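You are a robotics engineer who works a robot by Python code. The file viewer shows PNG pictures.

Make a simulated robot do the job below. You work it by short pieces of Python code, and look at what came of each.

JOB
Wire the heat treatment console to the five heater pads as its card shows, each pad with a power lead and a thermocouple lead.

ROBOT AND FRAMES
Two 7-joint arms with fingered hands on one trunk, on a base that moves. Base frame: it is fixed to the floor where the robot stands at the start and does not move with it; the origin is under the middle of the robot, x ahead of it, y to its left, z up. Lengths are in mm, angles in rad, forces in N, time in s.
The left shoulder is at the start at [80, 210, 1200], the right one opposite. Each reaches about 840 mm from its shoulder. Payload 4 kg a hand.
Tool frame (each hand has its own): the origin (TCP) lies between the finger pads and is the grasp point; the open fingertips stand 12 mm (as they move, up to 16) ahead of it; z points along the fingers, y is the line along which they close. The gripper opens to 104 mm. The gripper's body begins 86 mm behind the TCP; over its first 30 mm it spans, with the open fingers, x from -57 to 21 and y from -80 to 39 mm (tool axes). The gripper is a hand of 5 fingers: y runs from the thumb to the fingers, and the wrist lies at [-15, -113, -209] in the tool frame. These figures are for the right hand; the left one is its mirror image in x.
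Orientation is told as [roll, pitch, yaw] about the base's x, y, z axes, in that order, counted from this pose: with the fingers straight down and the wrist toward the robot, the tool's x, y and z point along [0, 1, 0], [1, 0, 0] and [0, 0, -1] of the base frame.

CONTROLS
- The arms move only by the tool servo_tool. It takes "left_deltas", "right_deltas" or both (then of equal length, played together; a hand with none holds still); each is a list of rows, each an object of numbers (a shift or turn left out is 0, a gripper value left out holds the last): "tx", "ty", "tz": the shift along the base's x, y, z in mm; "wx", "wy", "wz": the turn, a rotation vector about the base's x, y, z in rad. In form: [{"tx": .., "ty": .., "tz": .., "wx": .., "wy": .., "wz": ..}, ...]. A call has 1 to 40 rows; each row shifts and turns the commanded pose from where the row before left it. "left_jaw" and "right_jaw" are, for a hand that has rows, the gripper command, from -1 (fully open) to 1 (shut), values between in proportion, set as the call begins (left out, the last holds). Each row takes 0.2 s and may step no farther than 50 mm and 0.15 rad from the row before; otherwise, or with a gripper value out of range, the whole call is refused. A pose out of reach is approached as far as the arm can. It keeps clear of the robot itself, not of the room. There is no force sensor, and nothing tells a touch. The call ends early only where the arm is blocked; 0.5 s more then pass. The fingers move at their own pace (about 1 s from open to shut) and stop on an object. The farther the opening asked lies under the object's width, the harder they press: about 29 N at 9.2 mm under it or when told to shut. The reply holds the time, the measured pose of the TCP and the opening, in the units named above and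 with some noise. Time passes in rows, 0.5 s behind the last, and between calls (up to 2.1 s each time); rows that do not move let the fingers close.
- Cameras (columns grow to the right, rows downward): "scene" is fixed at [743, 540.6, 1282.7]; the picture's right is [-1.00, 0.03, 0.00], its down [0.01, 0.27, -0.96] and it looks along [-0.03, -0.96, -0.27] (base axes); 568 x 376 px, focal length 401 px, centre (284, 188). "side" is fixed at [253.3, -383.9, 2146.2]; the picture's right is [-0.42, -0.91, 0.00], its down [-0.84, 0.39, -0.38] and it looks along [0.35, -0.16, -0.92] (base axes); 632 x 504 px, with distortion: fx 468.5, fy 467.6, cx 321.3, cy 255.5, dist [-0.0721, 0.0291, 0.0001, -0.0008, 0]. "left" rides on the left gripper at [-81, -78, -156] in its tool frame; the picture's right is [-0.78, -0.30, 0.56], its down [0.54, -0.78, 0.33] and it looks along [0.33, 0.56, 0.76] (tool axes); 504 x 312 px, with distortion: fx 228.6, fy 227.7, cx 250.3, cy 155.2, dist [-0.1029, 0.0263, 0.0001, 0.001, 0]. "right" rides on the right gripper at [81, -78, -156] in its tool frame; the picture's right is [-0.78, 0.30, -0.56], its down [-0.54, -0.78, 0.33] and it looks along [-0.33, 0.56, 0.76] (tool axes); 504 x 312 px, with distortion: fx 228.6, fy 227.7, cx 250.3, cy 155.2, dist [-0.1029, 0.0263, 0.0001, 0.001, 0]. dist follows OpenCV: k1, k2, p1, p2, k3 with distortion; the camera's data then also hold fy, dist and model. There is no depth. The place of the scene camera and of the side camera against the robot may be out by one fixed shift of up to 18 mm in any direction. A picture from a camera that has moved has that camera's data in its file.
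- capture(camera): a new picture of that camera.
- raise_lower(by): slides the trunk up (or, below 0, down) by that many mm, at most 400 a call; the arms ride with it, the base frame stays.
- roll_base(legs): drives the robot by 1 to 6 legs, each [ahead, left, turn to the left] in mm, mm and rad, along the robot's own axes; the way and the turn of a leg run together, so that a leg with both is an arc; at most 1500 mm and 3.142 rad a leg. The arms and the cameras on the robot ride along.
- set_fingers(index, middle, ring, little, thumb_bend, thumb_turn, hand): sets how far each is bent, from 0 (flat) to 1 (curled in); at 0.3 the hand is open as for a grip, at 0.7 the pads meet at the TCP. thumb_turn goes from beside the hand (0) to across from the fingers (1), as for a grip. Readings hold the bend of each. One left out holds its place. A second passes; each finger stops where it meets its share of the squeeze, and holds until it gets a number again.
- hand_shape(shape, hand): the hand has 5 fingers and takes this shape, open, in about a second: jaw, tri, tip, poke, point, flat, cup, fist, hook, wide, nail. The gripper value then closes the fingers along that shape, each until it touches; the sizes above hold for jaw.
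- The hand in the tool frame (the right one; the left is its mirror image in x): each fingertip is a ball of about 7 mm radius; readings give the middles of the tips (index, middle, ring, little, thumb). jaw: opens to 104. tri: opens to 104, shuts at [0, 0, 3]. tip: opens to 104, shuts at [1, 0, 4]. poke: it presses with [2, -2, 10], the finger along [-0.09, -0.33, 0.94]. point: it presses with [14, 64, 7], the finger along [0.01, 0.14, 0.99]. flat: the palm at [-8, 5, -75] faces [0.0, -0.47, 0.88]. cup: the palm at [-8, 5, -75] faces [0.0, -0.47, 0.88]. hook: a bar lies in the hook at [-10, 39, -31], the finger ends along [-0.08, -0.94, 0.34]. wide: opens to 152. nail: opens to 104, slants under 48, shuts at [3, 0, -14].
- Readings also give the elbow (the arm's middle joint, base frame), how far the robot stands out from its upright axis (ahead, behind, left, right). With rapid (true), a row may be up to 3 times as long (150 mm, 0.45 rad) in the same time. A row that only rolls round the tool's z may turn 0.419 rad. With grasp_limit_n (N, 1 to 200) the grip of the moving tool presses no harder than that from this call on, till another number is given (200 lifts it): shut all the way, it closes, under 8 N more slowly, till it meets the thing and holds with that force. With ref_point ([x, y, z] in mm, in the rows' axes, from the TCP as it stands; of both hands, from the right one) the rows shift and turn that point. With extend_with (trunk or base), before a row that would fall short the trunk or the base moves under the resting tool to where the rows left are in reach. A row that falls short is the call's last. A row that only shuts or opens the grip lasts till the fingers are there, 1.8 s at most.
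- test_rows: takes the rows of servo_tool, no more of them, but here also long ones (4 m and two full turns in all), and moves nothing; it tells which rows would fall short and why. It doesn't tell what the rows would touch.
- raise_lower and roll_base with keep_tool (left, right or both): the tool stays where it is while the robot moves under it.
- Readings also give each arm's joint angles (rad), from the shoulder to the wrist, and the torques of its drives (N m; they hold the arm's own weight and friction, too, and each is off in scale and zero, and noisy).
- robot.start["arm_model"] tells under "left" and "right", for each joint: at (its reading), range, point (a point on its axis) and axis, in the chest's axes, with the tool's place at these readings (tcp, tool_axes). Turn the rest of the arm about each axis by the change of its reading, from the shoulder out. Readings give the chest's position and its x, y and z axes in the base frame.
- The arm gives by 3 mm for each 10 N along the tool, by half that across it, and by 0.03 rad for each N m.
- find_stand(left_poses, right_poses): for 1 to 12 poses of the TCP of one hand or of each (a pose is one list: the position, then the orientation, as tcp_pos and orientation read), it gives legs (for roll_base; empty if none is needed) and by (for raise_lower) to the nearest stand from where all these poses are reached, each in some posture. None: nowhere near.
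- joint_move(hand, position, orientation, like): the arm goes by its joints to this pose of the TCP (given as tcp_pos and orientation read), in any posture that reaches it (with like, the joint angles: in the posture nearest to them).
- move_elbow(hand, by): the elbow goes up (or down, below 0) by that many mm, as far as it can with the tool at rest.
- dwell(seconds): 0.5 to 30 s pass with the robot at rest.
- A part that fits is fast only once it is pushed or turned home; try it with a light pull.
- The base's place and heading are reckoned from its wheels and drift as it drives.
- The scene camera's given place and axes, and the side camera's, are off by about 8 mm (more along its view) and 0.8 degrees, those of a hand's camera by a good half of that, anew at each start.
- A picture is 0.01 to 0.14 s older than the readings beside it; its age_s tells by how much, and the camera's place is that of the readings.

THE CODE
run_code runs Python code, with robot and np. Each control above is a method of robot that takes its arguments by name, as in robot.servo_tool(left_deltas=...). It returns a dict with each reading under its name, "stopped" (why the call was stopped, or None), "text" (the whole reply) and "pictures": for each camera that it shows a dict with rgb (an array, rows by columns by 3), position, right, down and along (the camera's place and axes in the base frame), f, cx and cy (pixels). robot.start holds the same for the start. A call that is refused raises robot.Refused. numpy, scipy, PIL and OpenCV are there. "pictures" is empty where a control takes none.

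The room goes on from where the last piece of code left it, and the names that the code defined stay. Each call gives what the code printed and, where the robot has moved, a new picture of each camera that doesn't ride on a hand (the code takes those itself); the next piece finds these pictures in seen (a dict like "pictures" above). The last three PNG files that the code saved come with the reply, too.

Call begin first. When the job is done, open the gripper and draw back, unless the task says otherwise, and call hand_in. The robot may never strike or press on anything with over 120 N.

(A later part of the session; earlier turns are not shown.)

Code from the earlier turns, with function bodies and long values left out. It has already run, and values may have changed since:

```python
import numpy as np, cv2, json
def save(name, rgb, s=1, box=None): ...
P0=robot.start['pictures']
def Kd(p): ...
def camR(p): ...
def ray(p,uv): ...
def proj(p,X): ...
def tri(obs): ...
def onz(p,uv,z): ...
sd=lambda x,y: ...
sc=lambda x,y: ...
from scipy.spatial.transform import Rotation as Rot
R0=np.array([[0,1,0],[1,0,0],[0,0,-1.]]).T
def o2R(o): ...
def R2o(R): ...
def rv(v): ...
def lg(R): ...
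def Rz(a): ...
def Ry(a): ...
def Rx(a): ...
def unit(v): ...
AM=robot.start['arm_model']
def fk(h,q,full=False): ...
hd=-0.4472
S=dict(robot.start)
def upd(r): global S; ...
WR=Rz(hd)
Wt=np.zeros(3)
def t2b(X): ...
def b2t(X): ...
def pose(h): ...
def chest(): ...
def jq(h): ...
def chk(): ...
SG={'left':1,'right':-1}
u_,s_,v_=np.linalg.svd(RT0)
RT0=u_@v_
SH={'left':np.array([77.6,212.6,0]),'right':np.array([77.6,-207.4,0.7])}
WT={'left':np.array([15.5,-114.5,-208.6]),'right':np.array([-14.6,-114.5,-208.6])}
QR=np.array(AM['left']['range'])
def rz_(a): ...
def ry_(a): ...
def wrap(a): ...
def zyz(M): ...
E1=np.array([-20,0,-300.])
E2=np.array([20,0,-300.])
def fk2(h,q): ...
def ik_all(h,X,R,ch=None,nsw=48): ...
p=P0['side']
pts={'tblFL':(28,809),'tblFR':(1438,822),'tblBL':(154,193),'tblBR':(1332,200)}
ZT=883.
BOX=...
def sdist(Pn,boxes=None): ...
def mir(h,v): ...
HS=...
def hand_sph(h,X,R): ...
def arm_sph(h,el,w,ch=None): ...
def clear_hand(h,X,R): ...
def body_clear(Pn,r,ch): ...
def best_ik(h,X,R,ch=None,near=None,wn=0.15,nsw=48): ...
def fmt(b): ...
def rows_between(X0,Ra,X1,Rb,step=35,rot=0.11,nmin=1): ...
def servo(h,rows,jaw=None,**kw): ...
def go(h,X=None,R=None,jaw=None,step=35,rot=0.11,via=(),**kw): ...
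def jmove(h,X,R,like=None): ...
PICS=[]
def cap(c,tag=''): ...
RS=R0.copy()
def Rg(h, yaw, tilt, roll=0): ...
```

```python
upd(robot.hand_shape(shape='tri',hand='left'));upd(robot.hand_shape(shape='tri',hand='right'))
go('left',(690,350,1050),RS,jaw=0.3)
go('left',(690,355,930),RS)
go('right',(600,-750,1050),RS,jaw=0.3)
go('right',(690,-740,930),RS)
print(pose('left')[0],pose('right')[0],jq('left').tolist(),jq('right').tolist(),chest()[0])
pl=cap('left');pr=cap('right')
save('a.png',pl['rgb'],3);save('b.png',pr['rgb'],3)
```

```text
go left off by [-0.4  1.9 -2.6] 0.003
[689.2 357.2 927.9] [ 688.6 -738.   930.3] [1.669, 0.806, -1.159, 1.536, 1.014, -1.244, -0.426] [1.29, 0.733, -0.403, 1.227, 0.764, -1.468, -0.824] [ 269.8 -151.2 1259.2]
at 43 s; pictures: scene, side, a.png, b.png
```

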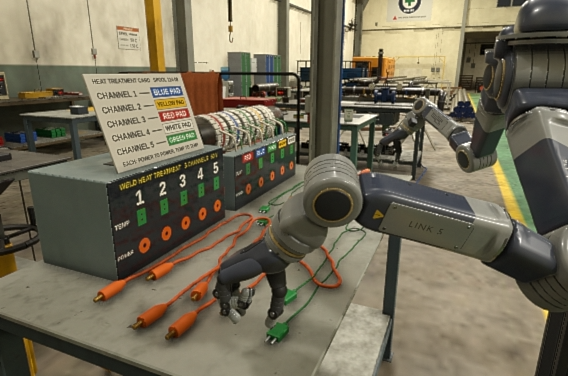

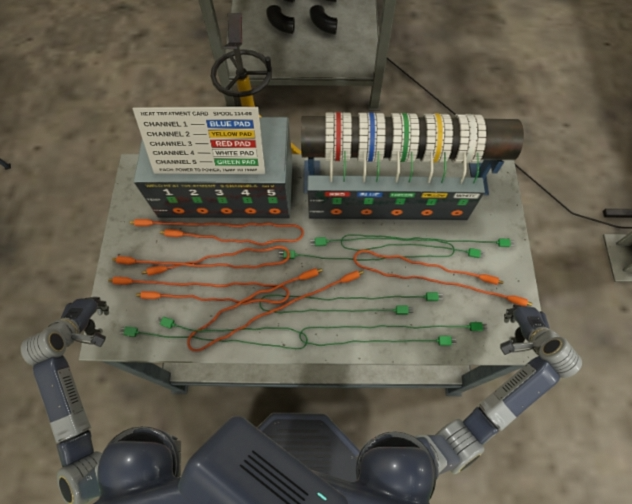

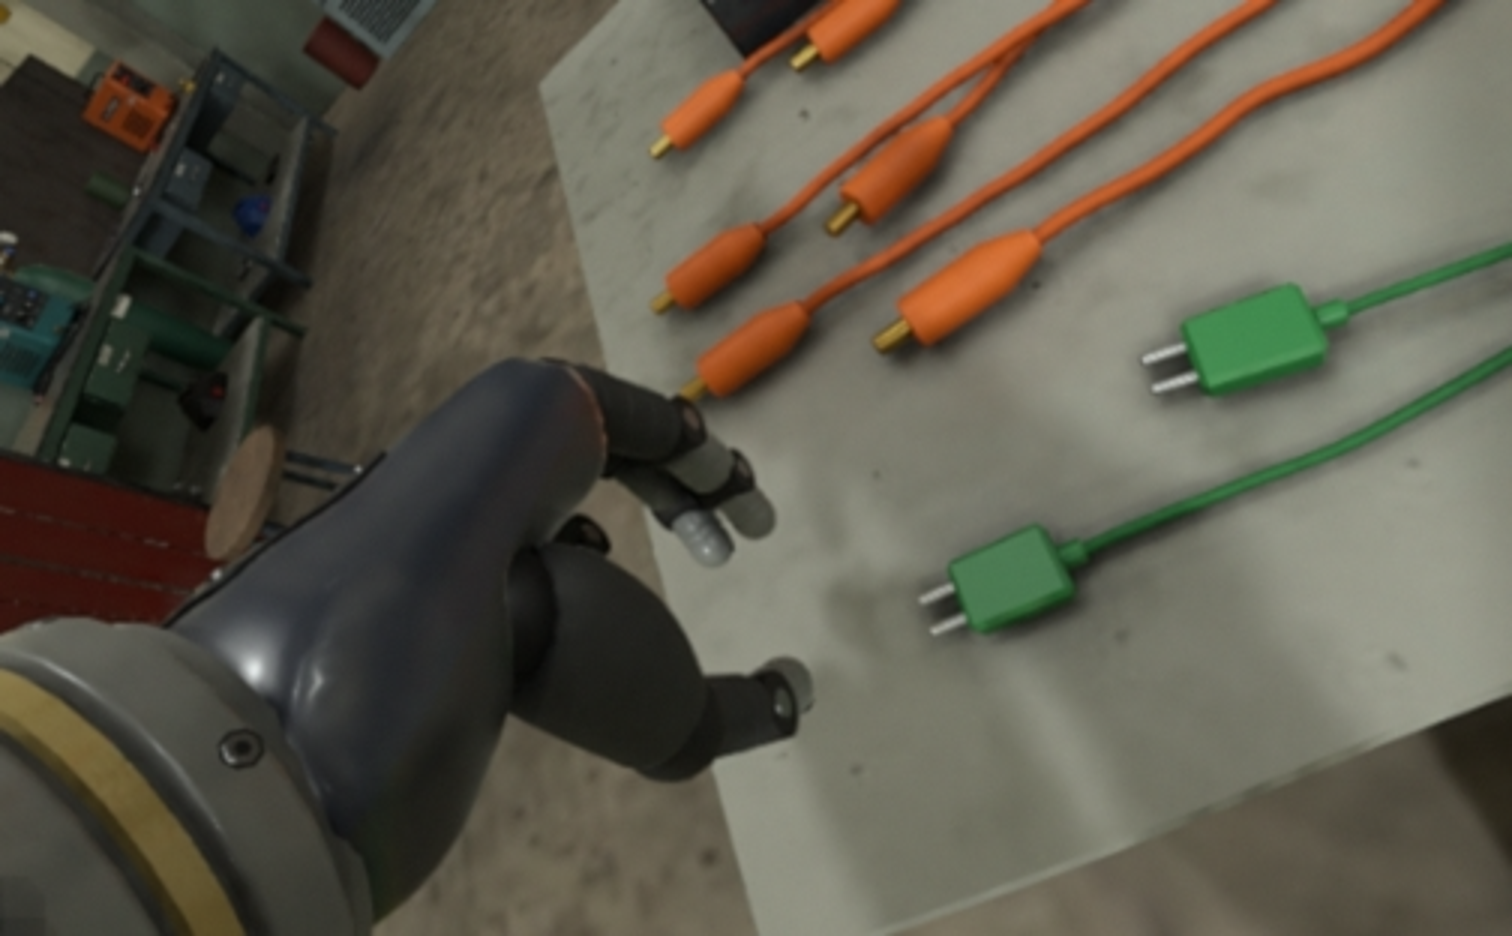

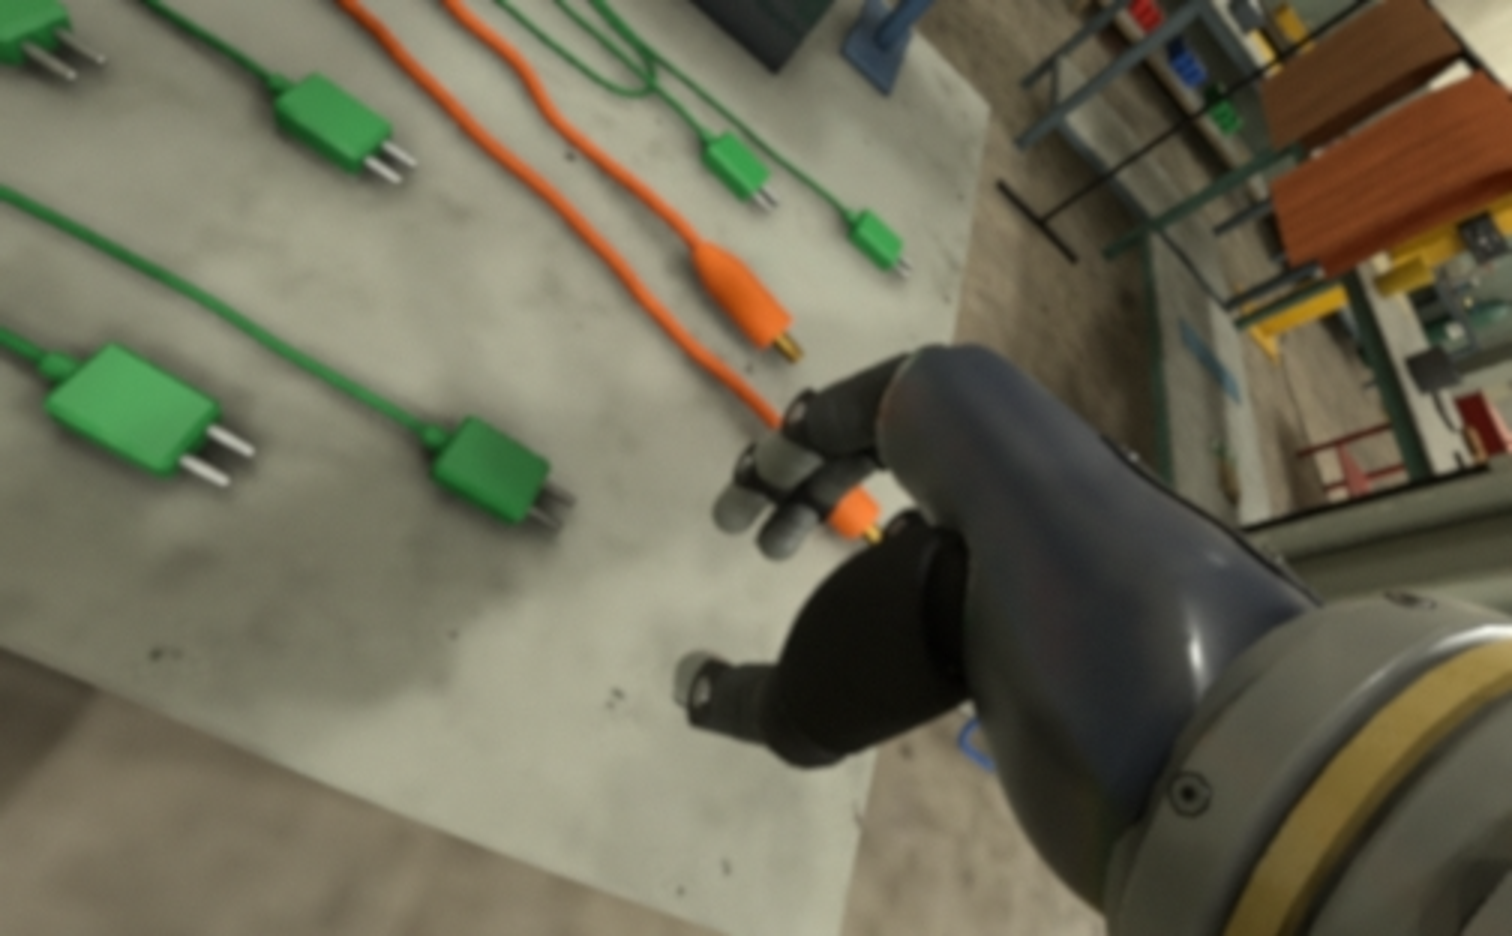

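```python
D=np.radians
def mkch(n,l,z): return np.array([n,l,z],float),np.eye(3)
for name,Z,roll in(('power',932,0),('power45',932,45),('temp',997,90)):
  for a in (35,):
    for dl in(-300,-150,0,150,300):
        s=''
        for zc in(1150,1250,1350):
            R=Rg('right',0,D(a),D(roll));X=np.array([1010,dl,Z])
            b=best_ik('right',X,R,mkch(300,0,zc))
            s+='\n     %d %s'%(zc,fmt(b))
        print(name,a,dl,round(clear_hand('right',X,R)),s)
```

```text
power 35 -300 41 
     1150 q=[-0.45, 1.13, 0.93, 1.02, -1.34, -1.1, 1.52] m=0.91 cl=70 cb=76 el=[610.0, -78.0, 1011.0]
     1250 q=[-0.06, 0.83, 0.04, 0.89, -0.75, -1.22, 1.89] m=0.79 cl=93 cb=64 el=[584.0, -194.0, 1033.0]
     1350 q=[-0.06, 0.81, 0.05, 0.59, -0.87, -0.99, 2.15] m=0.55 cl=108 cb=61 el=[580.0, -195.0, 1129.0]
power 35 -150 29 
     1150 q=[-0.59, 1.13, 0.69, 0.83, -1.36, -1.33, 1.87] m=0.68 cl=69 cb=60 el=[590.0, -49.0, 1009.0]
     1250 q=[-0.43, 0.96, 0.3, 0.68, -1.06, -1.3, 2.13] m=0.65 cl=104 cb=57 el=[587.0, -103.0, 1062.0]
     1350 q=[-0.38, 0.98, 0.33, 0.29, -1.21, -1.1, 2.45] m=0.25 cl=104 cb=65 el=[597.0, -112.0, 1169.0]
power 35 0 29 
     1150 q=[-0.59, 1.44, 0.55, 0.08, -1.41, -1.46, 2.41] m=0.04 cl=104 cb=81 el=[617.0, -34.0, 1096.0]
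     1250 None
     1350 None
power 35 150 29 
     1150 None
     1250 None
     1350 None
power 35 300 41 
     1150 None
     1250 None
     1350 None
power45 35 -300 25 
     1150 q=[-0.05, 1.15, 0.7, 0.94, -0.41, -1.5, 1.48] m=0.50 cl=74 cb=108 el=[645.0, -182.0, 1015.0]
     1250 q=[0.34, 0.92, -0.22, 0.84, 0.29, -1.29, 1.8] m=0.72 cl=113 cb=111 el=[591.0, -287.0, 1054.0]
     1350 q=[0.32, 0.88, -0.24, 0.59, 0.33, -1.0, 1.74] m=0.55 cl=120 cb=104 el=[583.0, -281.0, 1144.0]
power45 35 -150 25 
     1150 q=[-0.4, 1.13, 0.77, 1.03, -0.57, -1.47, 1.71] m=0.53 cl=70 cb=81 el=[617.0, -92.0, 1011.0]
     1250 q=[-0.07, 0.86, 0.04, 0.94, -0.01, -1.33, 2.01] m=0.68 cl=99 cb=69 el=[591.0, -192.0, 1040.0]
     1350 q=[-0.06, 0.8, 0.05, 0.71, -0.01, -1.03, 2.01] m=0.68 cl=117 cb=59 el=[578.0, -193.0, 1127.0]
power45 35 0 25 
     1150 q=[-0.43, 1.12, 0.25, 0.85, -0.31, -1.47, 2.21] m=0.54 cl=60 cb=77 el=[612.0, -93.0, 1001.0]
     1250 q=[-0.44, 0.98, 0.29, 0.75, -0.33, -1.24, 2.23] m=0.71 cl=109 cb=61 el=[591.0, -100.0, 1068.0]
     1350 q=[-0.41, 0.95, 0.33, 0.46, -0.38, -0.93, 2.29] m=0.43 cl=109 cb=59 el=[589.0, -108.0, 1161.0]
power45 35 150 25 
     1150 q=[-0.6, 1.48, 0.55, 0.12, -0.77, -1.16, 2.57] m=0.08 cl=109 cb=81 el=[616.0, -30.0, 1107.0]
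     1250 None
     1350 None
power45 35 300 25 
     1150 None
     1250 None
     1350 None
temp 35 -300 30 
     1150 q=[0.58, 1.23, -0.38, 0.58, 1.25, -1.5, 1.88] m=0.50 cl=92 cb=167 el=[605.0, -365.0, 1033.0]
     1250 q=[0.56, 1.14, -0.43, 0.41, 1.31, -1.36, 1.66] m=0.38 cl=113 cb=157 el=[598.0, -355.0, 1109.0]
     1350 None
temp 35 -150 30 
     1150 q=[0.67, 1.62, -1.84, 0.96, -0.56, 0.78, -1.11] m=0.54 cl=113 cb=194 el=[600.0, -409.0, 1171.0]
     1250 q=[0.29, 0.89, -0.19, 0.85, 0.97, -1.31, 1.99] m=0.70 cl=105 cb=101 el=[588.0, -273.0, 1046.0]
     1350 q=[0.27, 0.85, -0.21, 0.57, 1.08, -1.12, 1.72] m=0.53 cl=113 cb=96 el=[582.0, -268.0, 1139.0]
temp 35 0 32 
     1150 q=[-0.45, 1.12, 0.81, 1.02, 0.1, -1.49, 2.03] m=0.52 cl=66 cb=75 el=[609.0, -80.0, 1007.0]
     1250 q=[-0.13, 0.85, 0.08, 0.91, 0.68, -1.18, 2.16] m=0.82 cl=97 cb=63 el=[588.0, -179.0, 1037.0]
     1350 q=[-0.12, 0.81, 0.09, 0.64, 0.79, -0.96, 1.92] m=0.61 cl=109 cb=56 el=[579.0, -181.0, 1129.0]
temp 35 150 26 
     1150 q=[-0.48, 1.12, 0.29, 0.79, 0.32, -1.16, 2.42] m=0.59 cl=61 cb=73 el=[607.0, -82.0, 1002.0]
     1250 q=[-0.48, 1.0, 0.33, 0.66, 0.38, -0.95, 2.26] m=0.62 cl=105 cb=60 el=[590.0, -89.0, 1074.0]
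     1350 q=[-0.43, 1.02, 0.36, 0.29, 0.55, -0.67, 1.97] m=0.25 cl=105 cb=66 el=[598.0, -99.0, 1177.0]
temp 35 300 26 
     1150 None
     1250 None
     1350 None
at 43 s; pictures: none, as the robot has not moved
```

```python
def path_clear(h,wps):
    X0,Ra=pose(h);m=1e9
    for X,R in wps:
        X=np.array(X,float);w=lg(R@Ra.T)
        for t in np.linspace(0,1,15): m=min(m,clear_hand(h,X0+(X-X0)*t,rv(w*t)@Ra))
        X0,Ra=X,R
    return m
def test(h,wps):
    X0,Ra=pose(h);rows=[]
    for X,R in wps:
        rows+=rows_between(X0,Ra,X,R,100,0.35);X0,Ra=np.array(X,float),R
    return robot.test_rows(**{h+'_deltas':rows})
go('left',(720,300,1060));go('right',(720,-600,1060))
for h,X,R in(('left',(880,60,1020),Rg('left',0,D(60),-D(45))),('right',(880,-400,1020),Rg('right',0,D(60),D(45)))):
    print(path_clear(h,[(X,R)]),fmt(best_ik(h,X,R,near=jq(h))));t=test(h,[(X,R)]);print({k:v for k,v in t.items() if k!='pictures'})
```

```text
96.73733561920187 q=[0.33, 0.49, -0.5, 1.73, -0.06, -1.44, 2.49] m=0.51 cl=113 cb=52 el=[462.0, 112.0, 984.0]
{'stopped': None, 'text': 'every row is in reach\nleft fingertips at the last pose, as now bent (base frame): [[835.0, -312.0, 1004.0], [823.0, -318.0, 994.0], [765.0, -302.0, 1027.0], [752.0, -303.0, 1023.0], [813.0, -346.0, 1036.0]]', 'every row is in reach': '', 'left fingertips at the last pose, as now bent (base frame)': [[835.0, -312.0, 1004.0], [823.0, -318.0, 994.0], [765.0, -302.0, 1027.0], [752.0, -303.0, 1023.0], [813.0, -346.0, 1036.0]]}
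96.73733561920187 q=[0.37, 0.47, -0.37, 1.73, -0.01, -1.41, 2.33] m=0.60 cl=117 cb=45 el=[455.0, -406.0, 982.0]
{'stopped': None, 'text': 'every row is in reach\nright fingertips at the last pose, as now bent (base frame): [[621.0, -765.0, 1006.0], [617.0, -751.0, 995.0], [569.0, -715.0, 1028.0], [562.0, -705.0, 1024.0], [634.0, -725.0, 1037.0]]', 'every row is in reach': '', 'right fingertips at the last pose, as now bent (base frame)': [[621.0, -765.0, 1006.0], [617.0, -751.0, 995.0], [569.0, -715.0, 1028.0], [562.0, -705.0, 1024.0], [634.0, -725.0, 1037.0]]}
at 47 s; pictures: scene, side
```

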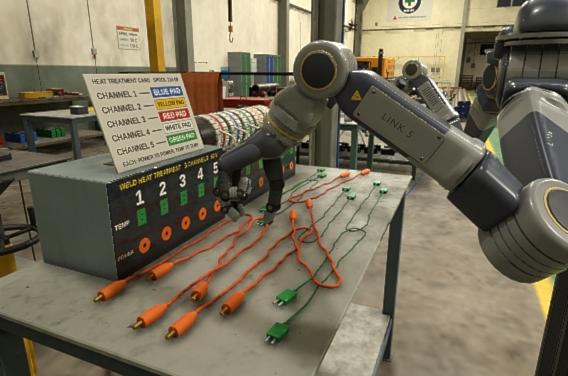

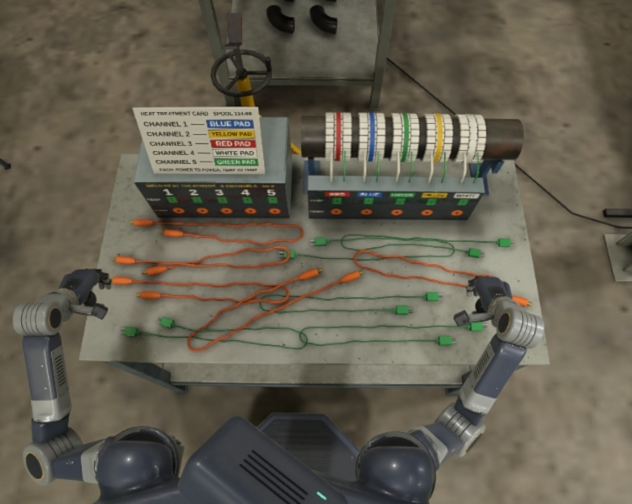

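```python
def sgo(h,X=None,R=None,minc=20,via=(),**kw):
    X0,Ra=pose(h);X=X0 if X is None else np.array(X,float);R=Ra if R is None else R
    wps=list(via)+[(X,R)]
    c=path_clear(h,wps)
    if c<minc: raise Exception('path clearance %.0f'%c)
    t=test(h,wps)
    if 'every row is in reach' not in t['text']: raise Exception(t['text'])
    return go(h,X,R,via=via,**kw)
sgo('left',(900,60,1000),Rg('left',0,D(60),-D(45)))
sgo('right',(900,-400,1000),Rg('right',0,D(60),D(45)))
print(jq('left').tolist(),jq('right').tolist(),b2t(S['left_elbow']),b2t(S['right_elbow']))
pl=cap('left','cal');pr=cap('right','cal')
save('a.png',pl['rgb'],3);save('b.png',pr['rgb'],3)
```

```text
go right off by [ 3.3  2.2 -0.3] 0.006
[0.548, 0.578, -0.824, 1.644, 0.037, -1.342, 2.637] [0.264, 0.461, -0.26, 1.642, -0.044, -1.316, 2.314] [468.8 151.9 998.3] [ 459.8 -394.2  977.8]
at 57 s; pictures: scene, side, a.png, b.png
```

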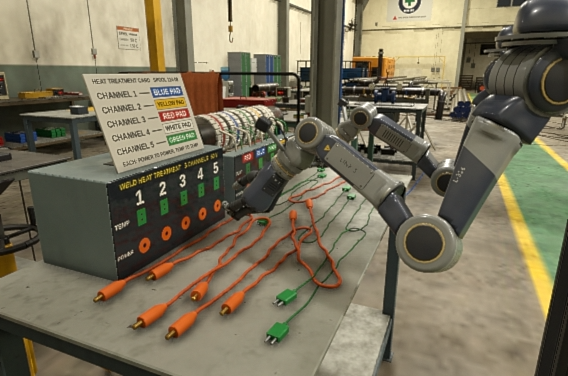

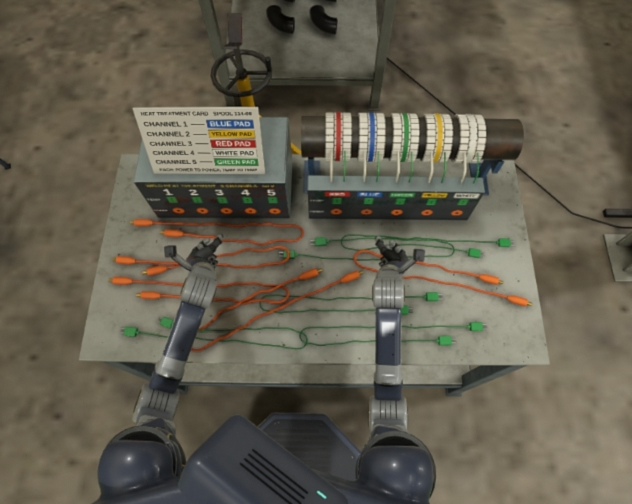

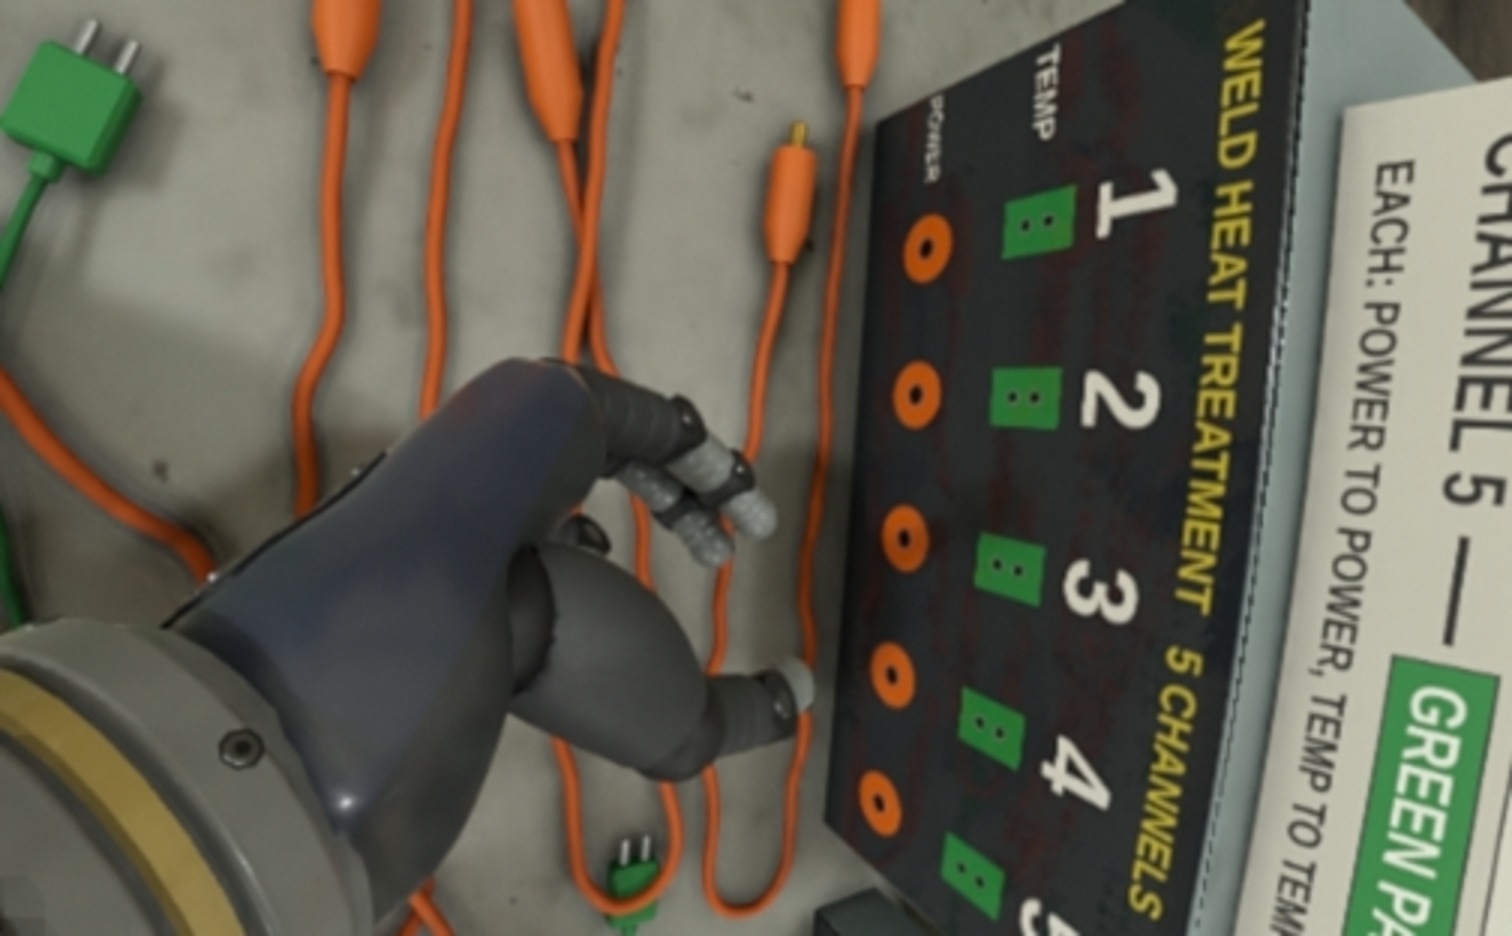

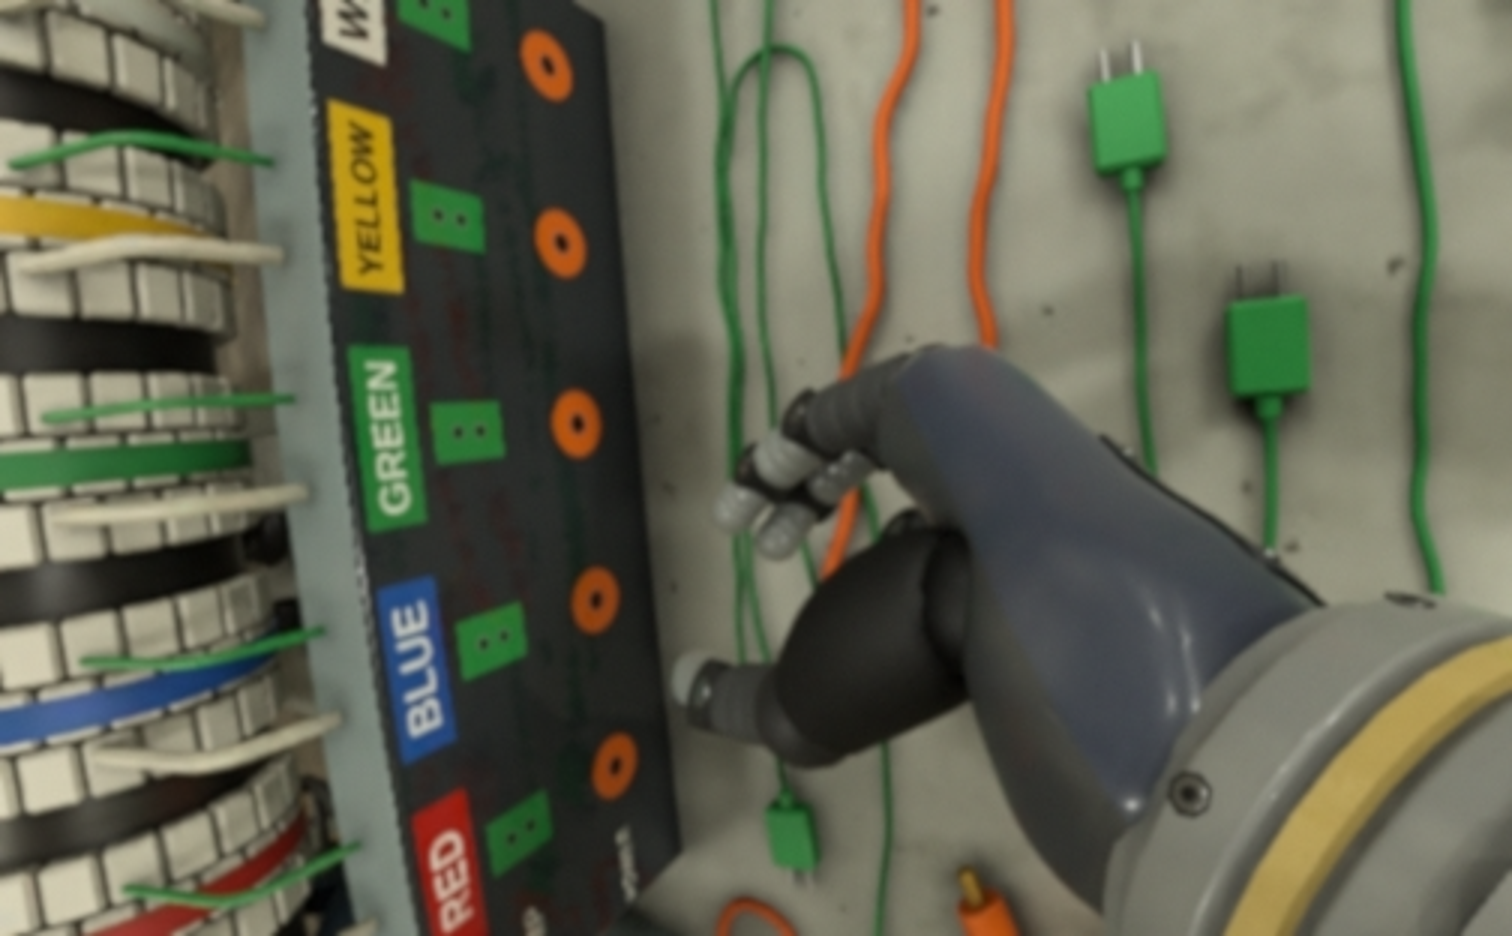

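```python
views=[((930,60,990),0,45,10),((930,120,1000),0,40,90),((900,-20,1010),25,70,70),((920,150,990),-25,70,40),((880,0,1040),0,90,20),((940,-60,980),10,35,60),((860,80,1060),-10,55,80),((930,-150,1000),-10,60,60)]
for h in('left','right'):
    s=SG[h]
    for (n,l,z),yw,tl,rl in views:
        L=l if h=='left' else -302-l
        try:
            sgo(h,(n,L,z),Rg(h,-D(yw)*s,D(tl),-D(rl)*s),minc=35)
            upd(robot.dwell(seconds=0.5))
            p=cap(h,'cal');print(h,p['id'],np.round(jq(h),2).tolist(),b2t(S[h+'_elbow']))
        except Exception as e: print(h,'skip',str(e)[:150])
    sgo(h,(820,150 if h=='left' else -450,1050),Rg(h,0,D(50),-D(45)*s))
def sheet(name,ps,cols=3,s=1):
    ims=[np.asarray(p['rgb'] if isinstance(p,dict) else p) for p in ps];H=max(i.shape[0] for i in ims);W=max(i.shape[1] for i in ims);rws=(len(ims)+cols-1)//cols
    o=np.zeros((H*rws,W*cols,3),np.uint8)
    for i,im in enumerate(ims): o[i//cols*H:i//cols*H+im.shape[0],i%cols*W:i%cols*W+im.shape[1]]=im
    save(name,o,s)
sheet('a.png',[p for p in PICS if p['tag']=='cal' and p['cam']=='left']);sheet('b.png',[p for p in PICS if p['tag']=='cal' and p['cam']=='right'])
```

```text
left 4 [0.37, 0.87, -1.0, 1.35, -0.1, -1.59, 2.44] [ 547.7  155.1 1058.5]
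left 5 [0.63, 0.79, -0.35, 1.03, 1.11, -1.41, 1.96] [ 503.4  183.4 1032.6]
left 6 [0.46, 0.52, -0.56, 1.59, 0.57, -1.22, 2.38] [465.9 131.3 991.8]
left 7 [0.14, 0.56, -0.36, 1.37, -0.59, -1.37, 3.02] [488.2  86.7 993.6]
left 8 [-0.72, 0.35, 0.3, 1.5, -1.3, -1.12, 3.02] [407.6  -2.4 968.8]
left 9 [-0.32, 0.86, 0.54, 1.14, 0.01, -1.52, 1.73] [ 548.8  -16.6 1047.6]
left 10 [-0.42, 0.61, 0.84, 1.83, 0.11, -1.63, 2.2] [ 489.8  -17.9 1005.8]
left 11 [-0.83, 0.75, 0.53, 1.26, -0.67, -1.2, 2.88] [ 469.3  -86.9 1025.1]
right 12 [0.12, 0.7, -0.5, 1.35, -0.41, -1.53, 2.19] [ 525.9 -390.3 1016.6]
right 13 [0.39, 0.77, 0.14, 1.03, 0.81, -1.56, 1.85] [ 530.4 -431.6 1029.1]
right 14 [0.1, 0.47, -0.05, 1.58, 0.44, -1.29, 2.2] [ 464.9 -372.4  980.4]
right 15 [0.0, 0.53, -0.15, 1.38, -0.66, -1.33, 2.94] [ 483.8 -364.1  990.4]
go right off by [-2.1 -1.2  2.1] 0.003
right 16 [-0.77, 0.34, 0.37, 1.52, -1.31, -1.1, 3.01] [ 404.5 -299.5  967.3]
go right off by [ 1.9  0.4 -3.7] 0.008
right 17 [-0.32, 0.86, 0.56, 1.14, -0.0, -1.52, 1.73] [ 551.4 -281.2 1049.4]
right 18 [-0.44, 0.62, 0.89, 1.85, 0.1, -1.63, 2.17] [ 486.  -275.6 1006.6]
go right off by [1.6 2.6 0.9] 0.005
right 19 [-0.85, 0.76, 0.58, 1.26, -0.69, -1.19, 2.84] [ 469.3 -207.3 1030. ]
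go right off by [-1.1 -2.9 -0.4] 0.005
at 105 s; pictures: scene, side, a.png, b.png
```

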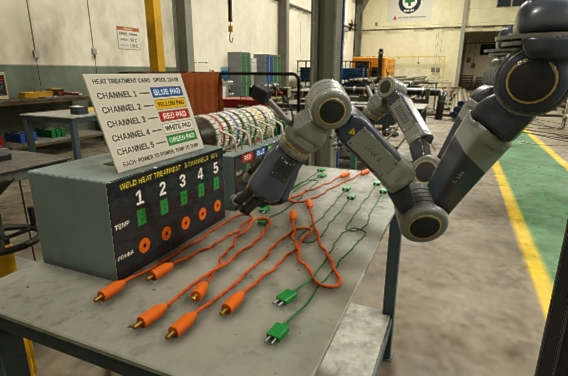

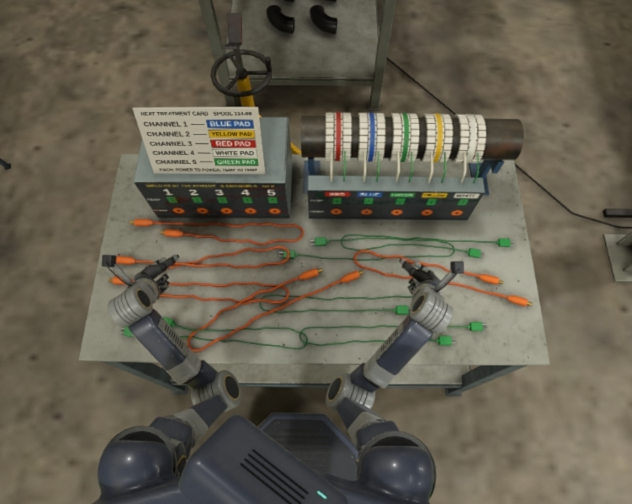

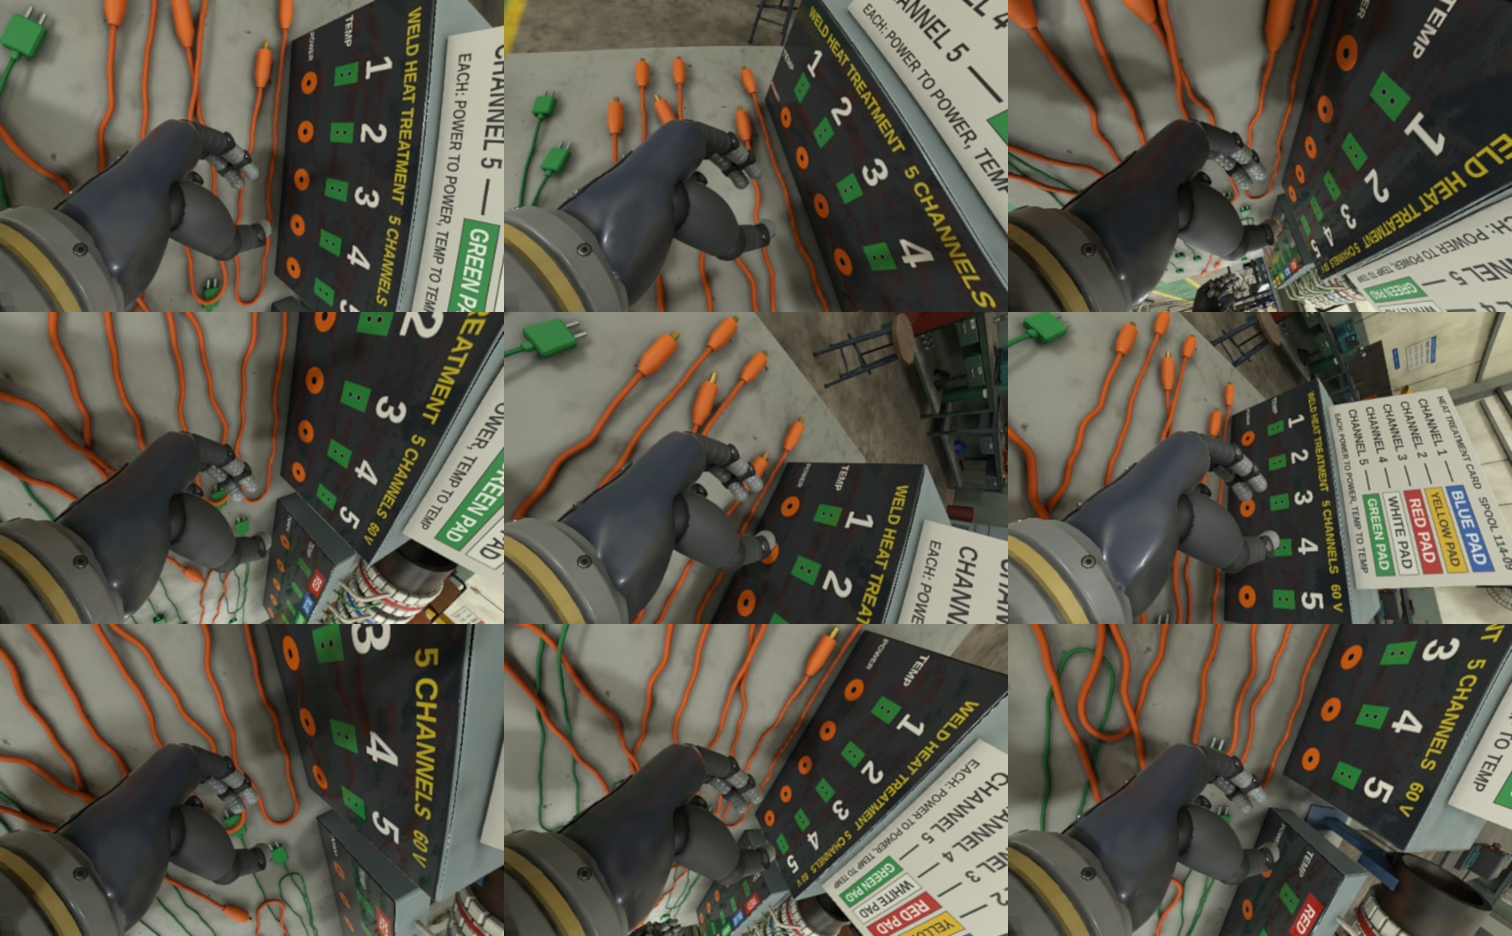

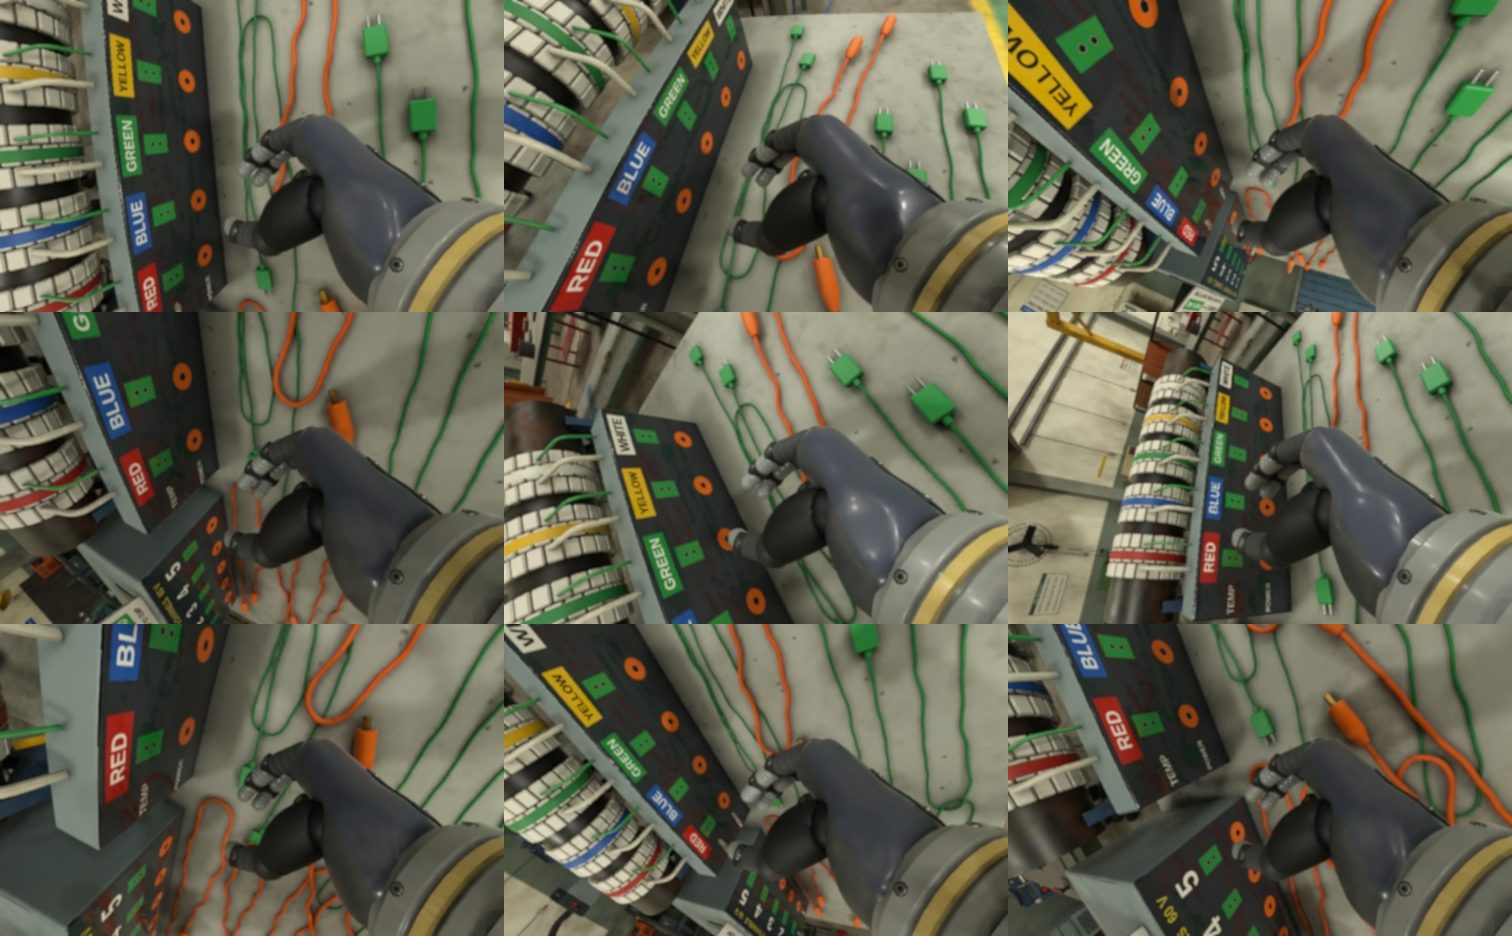

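```python
NP=1037.
NAMES=['1','2','3','4','5','R','B','G','Y','W']
SOCK={}
for i,k in enumerate(NAMES):
    l=197.3-71.4*i if i<5 else -268.5-88*(i-5)
    SOCK['P'+k]=np.array([NP,l,932.]);SOCK['T'+k]=np.array([NP,l,997.])
def fproj(p,X):
    X=np.asarray(X,float);Xc=(X-p['position'])@camR(p);z=Xc[...,2]
    x=Xc[...,0]/z;y=Xc[...,1]/z;r2=x*x+y*y;k1,k2,p1,p2,k3=p.get('dist',np.zeros(5))
    c=1+k1*r2+k2*r2*r2
    xd=x*c+2*p1*x*y+p2*(r2+2*x*x);yd=y*c+p1*(r2+2*y*y)+2*p2*x*y
    uv=np.stack([p['f']*xd+p['cx'],p.get('fy',p['f'])*yd+p['cy']],-1)
    uv[z<=1]=-1e4
    return uv
def rectify(p,C,e1,e2,w,h,s,interp=cv2.INTER_CUBIC):
    a=(np.arange(int(w*s))+.5)/s-w/2;b=(np.arange(int(h*s))+.5)/s-h/2
    X=np.array(C,float)+a[None,:,None]*np.array(e1,float)+b[:,None,None]*np.array(e2,float)
    uv=fproj(p,X).astype(np.float32)
    return cv2.remap(np.asarray(p['rgb']),uv[...,0],uv[...,1],interp),X,uv
def orange(im):
    im=im.astype(float);return (im[...,0]-im[...,2])-0.8*np.abs(im[...,1]-0.45*im[...,0])
def green(im):
    im=im.astype(float);return im[...,1]-np.maximum(im[...,0],im[...,2])
from scipy import ndimage as ndi
def det_sock(p,name,win=30,s=3):
    C=SOCK[name];v=p['position']-C;dist=np.linalg.norm(v)
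    if -v[0]/dist<0.22 or dist>520: return None
    uv0=fproj(p,C[None])[0];H,W=p['rgb'].shape[:2]
    if not(3<uv0[0]<W-4 and 3<uv0[1]<H-4): return None
    im,X,uv=rectify(p,C,(0,-1,0),(0,0,-1),2*win+30,2*win+30,s)
    f=orange(im) if name[0]=='P' else green(im)
    hi=np.percentile(f,97)
    if hi<(45 if name[0]=='P' else 18): return None
    valid=(uv[...,0]>0.5)&(uv[...,0]<W-1.5)&(uv[...,1]>0.5)&(uv[...,1]<H-1.5)
    lab,n=ndi.label(f>hi*0.5);best=None
    for i in range(1,n+1):
        m=ndi.binary_fill_holes(lab==i);A=m.sum()/s/s
        if not((600<A<1000) if name[0]=='P' else (650<A<1150)): continue
        md=ndi.binary_dilation(m,iterations=2)
        if (md&~valid).any() or md[0].any() or md[-1].any() or md[:,0].any() or md[:,-1].any(): continue
        Pn=X[m];c=Pn.mean(0);cv=np.cov(Pn[:,1:].T);sl,sz=np.sqrt(np.diag(cv));cr=cv[0,1]/sl/sz
        d=np.linalg.norm(c-C)
        if d<win and(best is None or d<best[0]): best=(d,c,A,sl,sz,cr)
    if best is None: return None
    d,c,A,sl,sz,cr=best
    return dict(uv=fproj(p,c[None])[0],c=c,A=A,sl=sl,sz=sz,cr=cr,name=name)
cal=[p for p in PICS if p['tag']=='cal']
for p in cal:
    p['det']=[d for d in(det_sock(p,k) for k in SOCK) if d]
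    print(p['id'],' '.join('%s(%.0f,%.0f|%.1f,%.1f)'%(d['name'],*(d['c']-SOCK[d['name']])[1:],d['sl'],d['sz']) for d in p['det']))
sheet('a.png',[rectify(p,(NP,55 if p['cam']=='left' else -445,975),(0,-1,0),(0,0,-1),500,190,1.5)[0] for p in (cal[0],cal[1],cal[2],cal[10],cal[5],cal[14])],2)
```

```text
2 P1(-6,-24|7.9,8.1) T1(-6,-25|6.9,9.6) P2(-5,-24|7.8,8.1) T2(-5,-25|6.9,9.7) P3(-4,-24|7.9,8.2) T3(-4,-25|6.9,9.7) P4(-3,-23|7.8,8.0) T4(-3,-25|6.9,9.6) P5(-2,-23|7.8,8.2) T5(-2,-24|6.9,9.7)
3 PR(-8,-13|7.9,8.1) TR(-8,-16|7.1,9.7) PB(-6,-12|7.7,8.0) TB(-6,-15|6.9,9.6) PG(-4,-11|7.7,7.9) TG(-4,-15|6.7,9.5) PY(-0,-11|7.6,7.9) TY(-1,-14|6.6,9.6) PW(4,-10|7.6,7.8)
4 P1(-2,-25|8.2,8.6) T1(-2,-25|7.0,9.8) P2(-2,-24|8.0,8.1) T2(-2,-25|7.0,9.7) P3(-1,-24|8.0,8.2) T3(-1,-25|6.8,9.6) P4(0,-23|7.9,8.1) T4(0,-25|6.9,9.6)
5 P1(-7,-22|8.0,8.2) T1(-7,-23|6.9,9.8) P2(-6,-22|7.9,8.1) T2(-6,-22|6.9,9.7) P3(-5,-21|7.9,8.2) T3(-6,-22|7.0,9.5) P4(-3,-21|8.3,8.4) T4(-3,-22|7.1,10.1) P5(1,-20|8.6,8.1) T5(-1,-22|7.3,9.3)
6 P3(-8,-20|7.9,8.1) T3(-8,-22|6.8,9.6) P4(-6,-20|7.8,8.0) T4(-6,-22|6.9,9.6) P5(-5,-20|7.9,8.3) T5(-5,-22|7.0,9.7) PR(1,-19|8.1,7.9) TR(-1,-22|7.4,10.3)
7 P1(-1,-21|7.8,8.0) T1(-1,-24|6.8,9.4) T2(0,-23|6.8,9.6) P3(2,-21|7.8,8.1)
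8 P1(-4,-21|8.2,8.0) T1(-4,-22|6.9,9.6) T2(-3,-22|6.8,9.6) P3(-3,-21|7.3,8.1) T3(-2,-22|6.9,9.7) P5(1,-20|7.8,7.9) T5(1,-22|6.8,9.7)
9 P3(-7,-24|8.0,7.9) P4(-6,-23|8.0,7.9) T4(-6,-25|6.9,9.8) P5(-4,-22|8.5,7.8) T5(-5,-24|6.9,9.7) PR(2,-20|7.8,7.7) TR(1,-23|9.0,9.2)
10 P1(-6,-18|7.8,8.1) T1(-6,-20|6.9,9.7) P2(-5,-18|7.9,8.0) T2(-5,-19|6.9,9.7) P3(-4,-18|8.0,8.3) T3(-4,-19|6.9,9.7) P4(-3,-18|8.0,8.1) T4(-3,-20|7.0,9.6) P5(-1,-18|8.2,8.1) T5(-2,-19|7.1,9.6)
11 P3(-9,-17|7.8,7.9) T3(-9,-19|6.8,9.6) P4(-7,-17|7.7,7.9) T4(-7,-19|6.8,9.5) P5(-5,-17|7.7,7.9) T5(-5,-19|6.8,9.5) TR(1,-19|6.7,9.4) PB(3,-16|7.7,7.8)
12 PR(-4,-14|7.6,8.1) TR(-4,-17|6.9,9.8) PB(-1,-13|7.6,8.1) TB(-1,-17|6.7,9.5) PG(3,-12|7.6,8.1) TG(3,-16|6.7,9.6) PY(8,-11|7.8,8.0) TY(8,-15|6.9,9.7) PW(13,-11|8.1,8.0) TW(14,-16|7.3,9.6)
13 PR(-16,-11|8.8,8.3) TR(-16,-16|7.5,9.2) PB(-14,-11|8.0,7.7) TB(-14,-16|7.2,9.4) PG(-11,-11|7.7,7.5) TG(-11,-16|6.5,9.2) TY(-7,-15|6.4,9.2)
14 P4(-11,-13|9.3,8.2) T4(-11,-17|7.5,9.7) P5(-11,-13|8.5,8.5) T5(-11,-16|7.2,9.6) PR(-6,-12|7.7,7.9) TR(-6,-16|6.8,9.5) PB(-4,-11|7.6,7.8) TB(-4,-15|6.7,9.3)
15 PB(-8,-13|7.7,7.9) TG(-6,-15|6.6,9.4) PY(-2,-11|7.6,7.8) TY(-3,-15|6.7,9.4) PW(3,-10|7.7,7.8) TW(2,-15|6.8,9.4)
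16 TR(-2,-15|6.7,9.6) PB(-1,-14|7.6,8.1) TB(-2,-16|7.0,9.8) TG(1,-16|7.0,9.8) PY(3,-13|7.9,8.1) TY(4,-16|6.9,9.7) TW(7,-15|7.4,9.6)
17 P4(-12,-11|11.0,7.7) T4(-15,-14|7.2,9.9) P5(-11,-12|9.6,8.1) T5(-13,-14|7.1,9.6) PR(-4,-7|7.4,7.8) TR(-5,-12|6.8,9.2) PB(2,-5|7.2,7.6)
18 PR(-7,-13|8.1,8.1) TR(-7,-16|7.2,9.6) PB(-6,-12|7.9,8.0) TB(-6,-15|6.9,9.6) PG(-5,-11|7.8,8.0) TG(-5,-15|6.8,9.5) PY(-2,-11|7.7,7.8) TY(-3,-14|6.7,9.6)
19 P3(-7,-16|8.4,8.3) T4(-6,-18|6.9,9.6) P5(-5,-15|7.4,8.2) T5(-4,-18|6.9,9.6) PR(3,-13|7.5,7.9) TR(3,-17|6.7,9.4) PB(7,-12|7.4,7.8) TB(7,-16|6.6,9.3)
at 105 s; pictures: a.png
```

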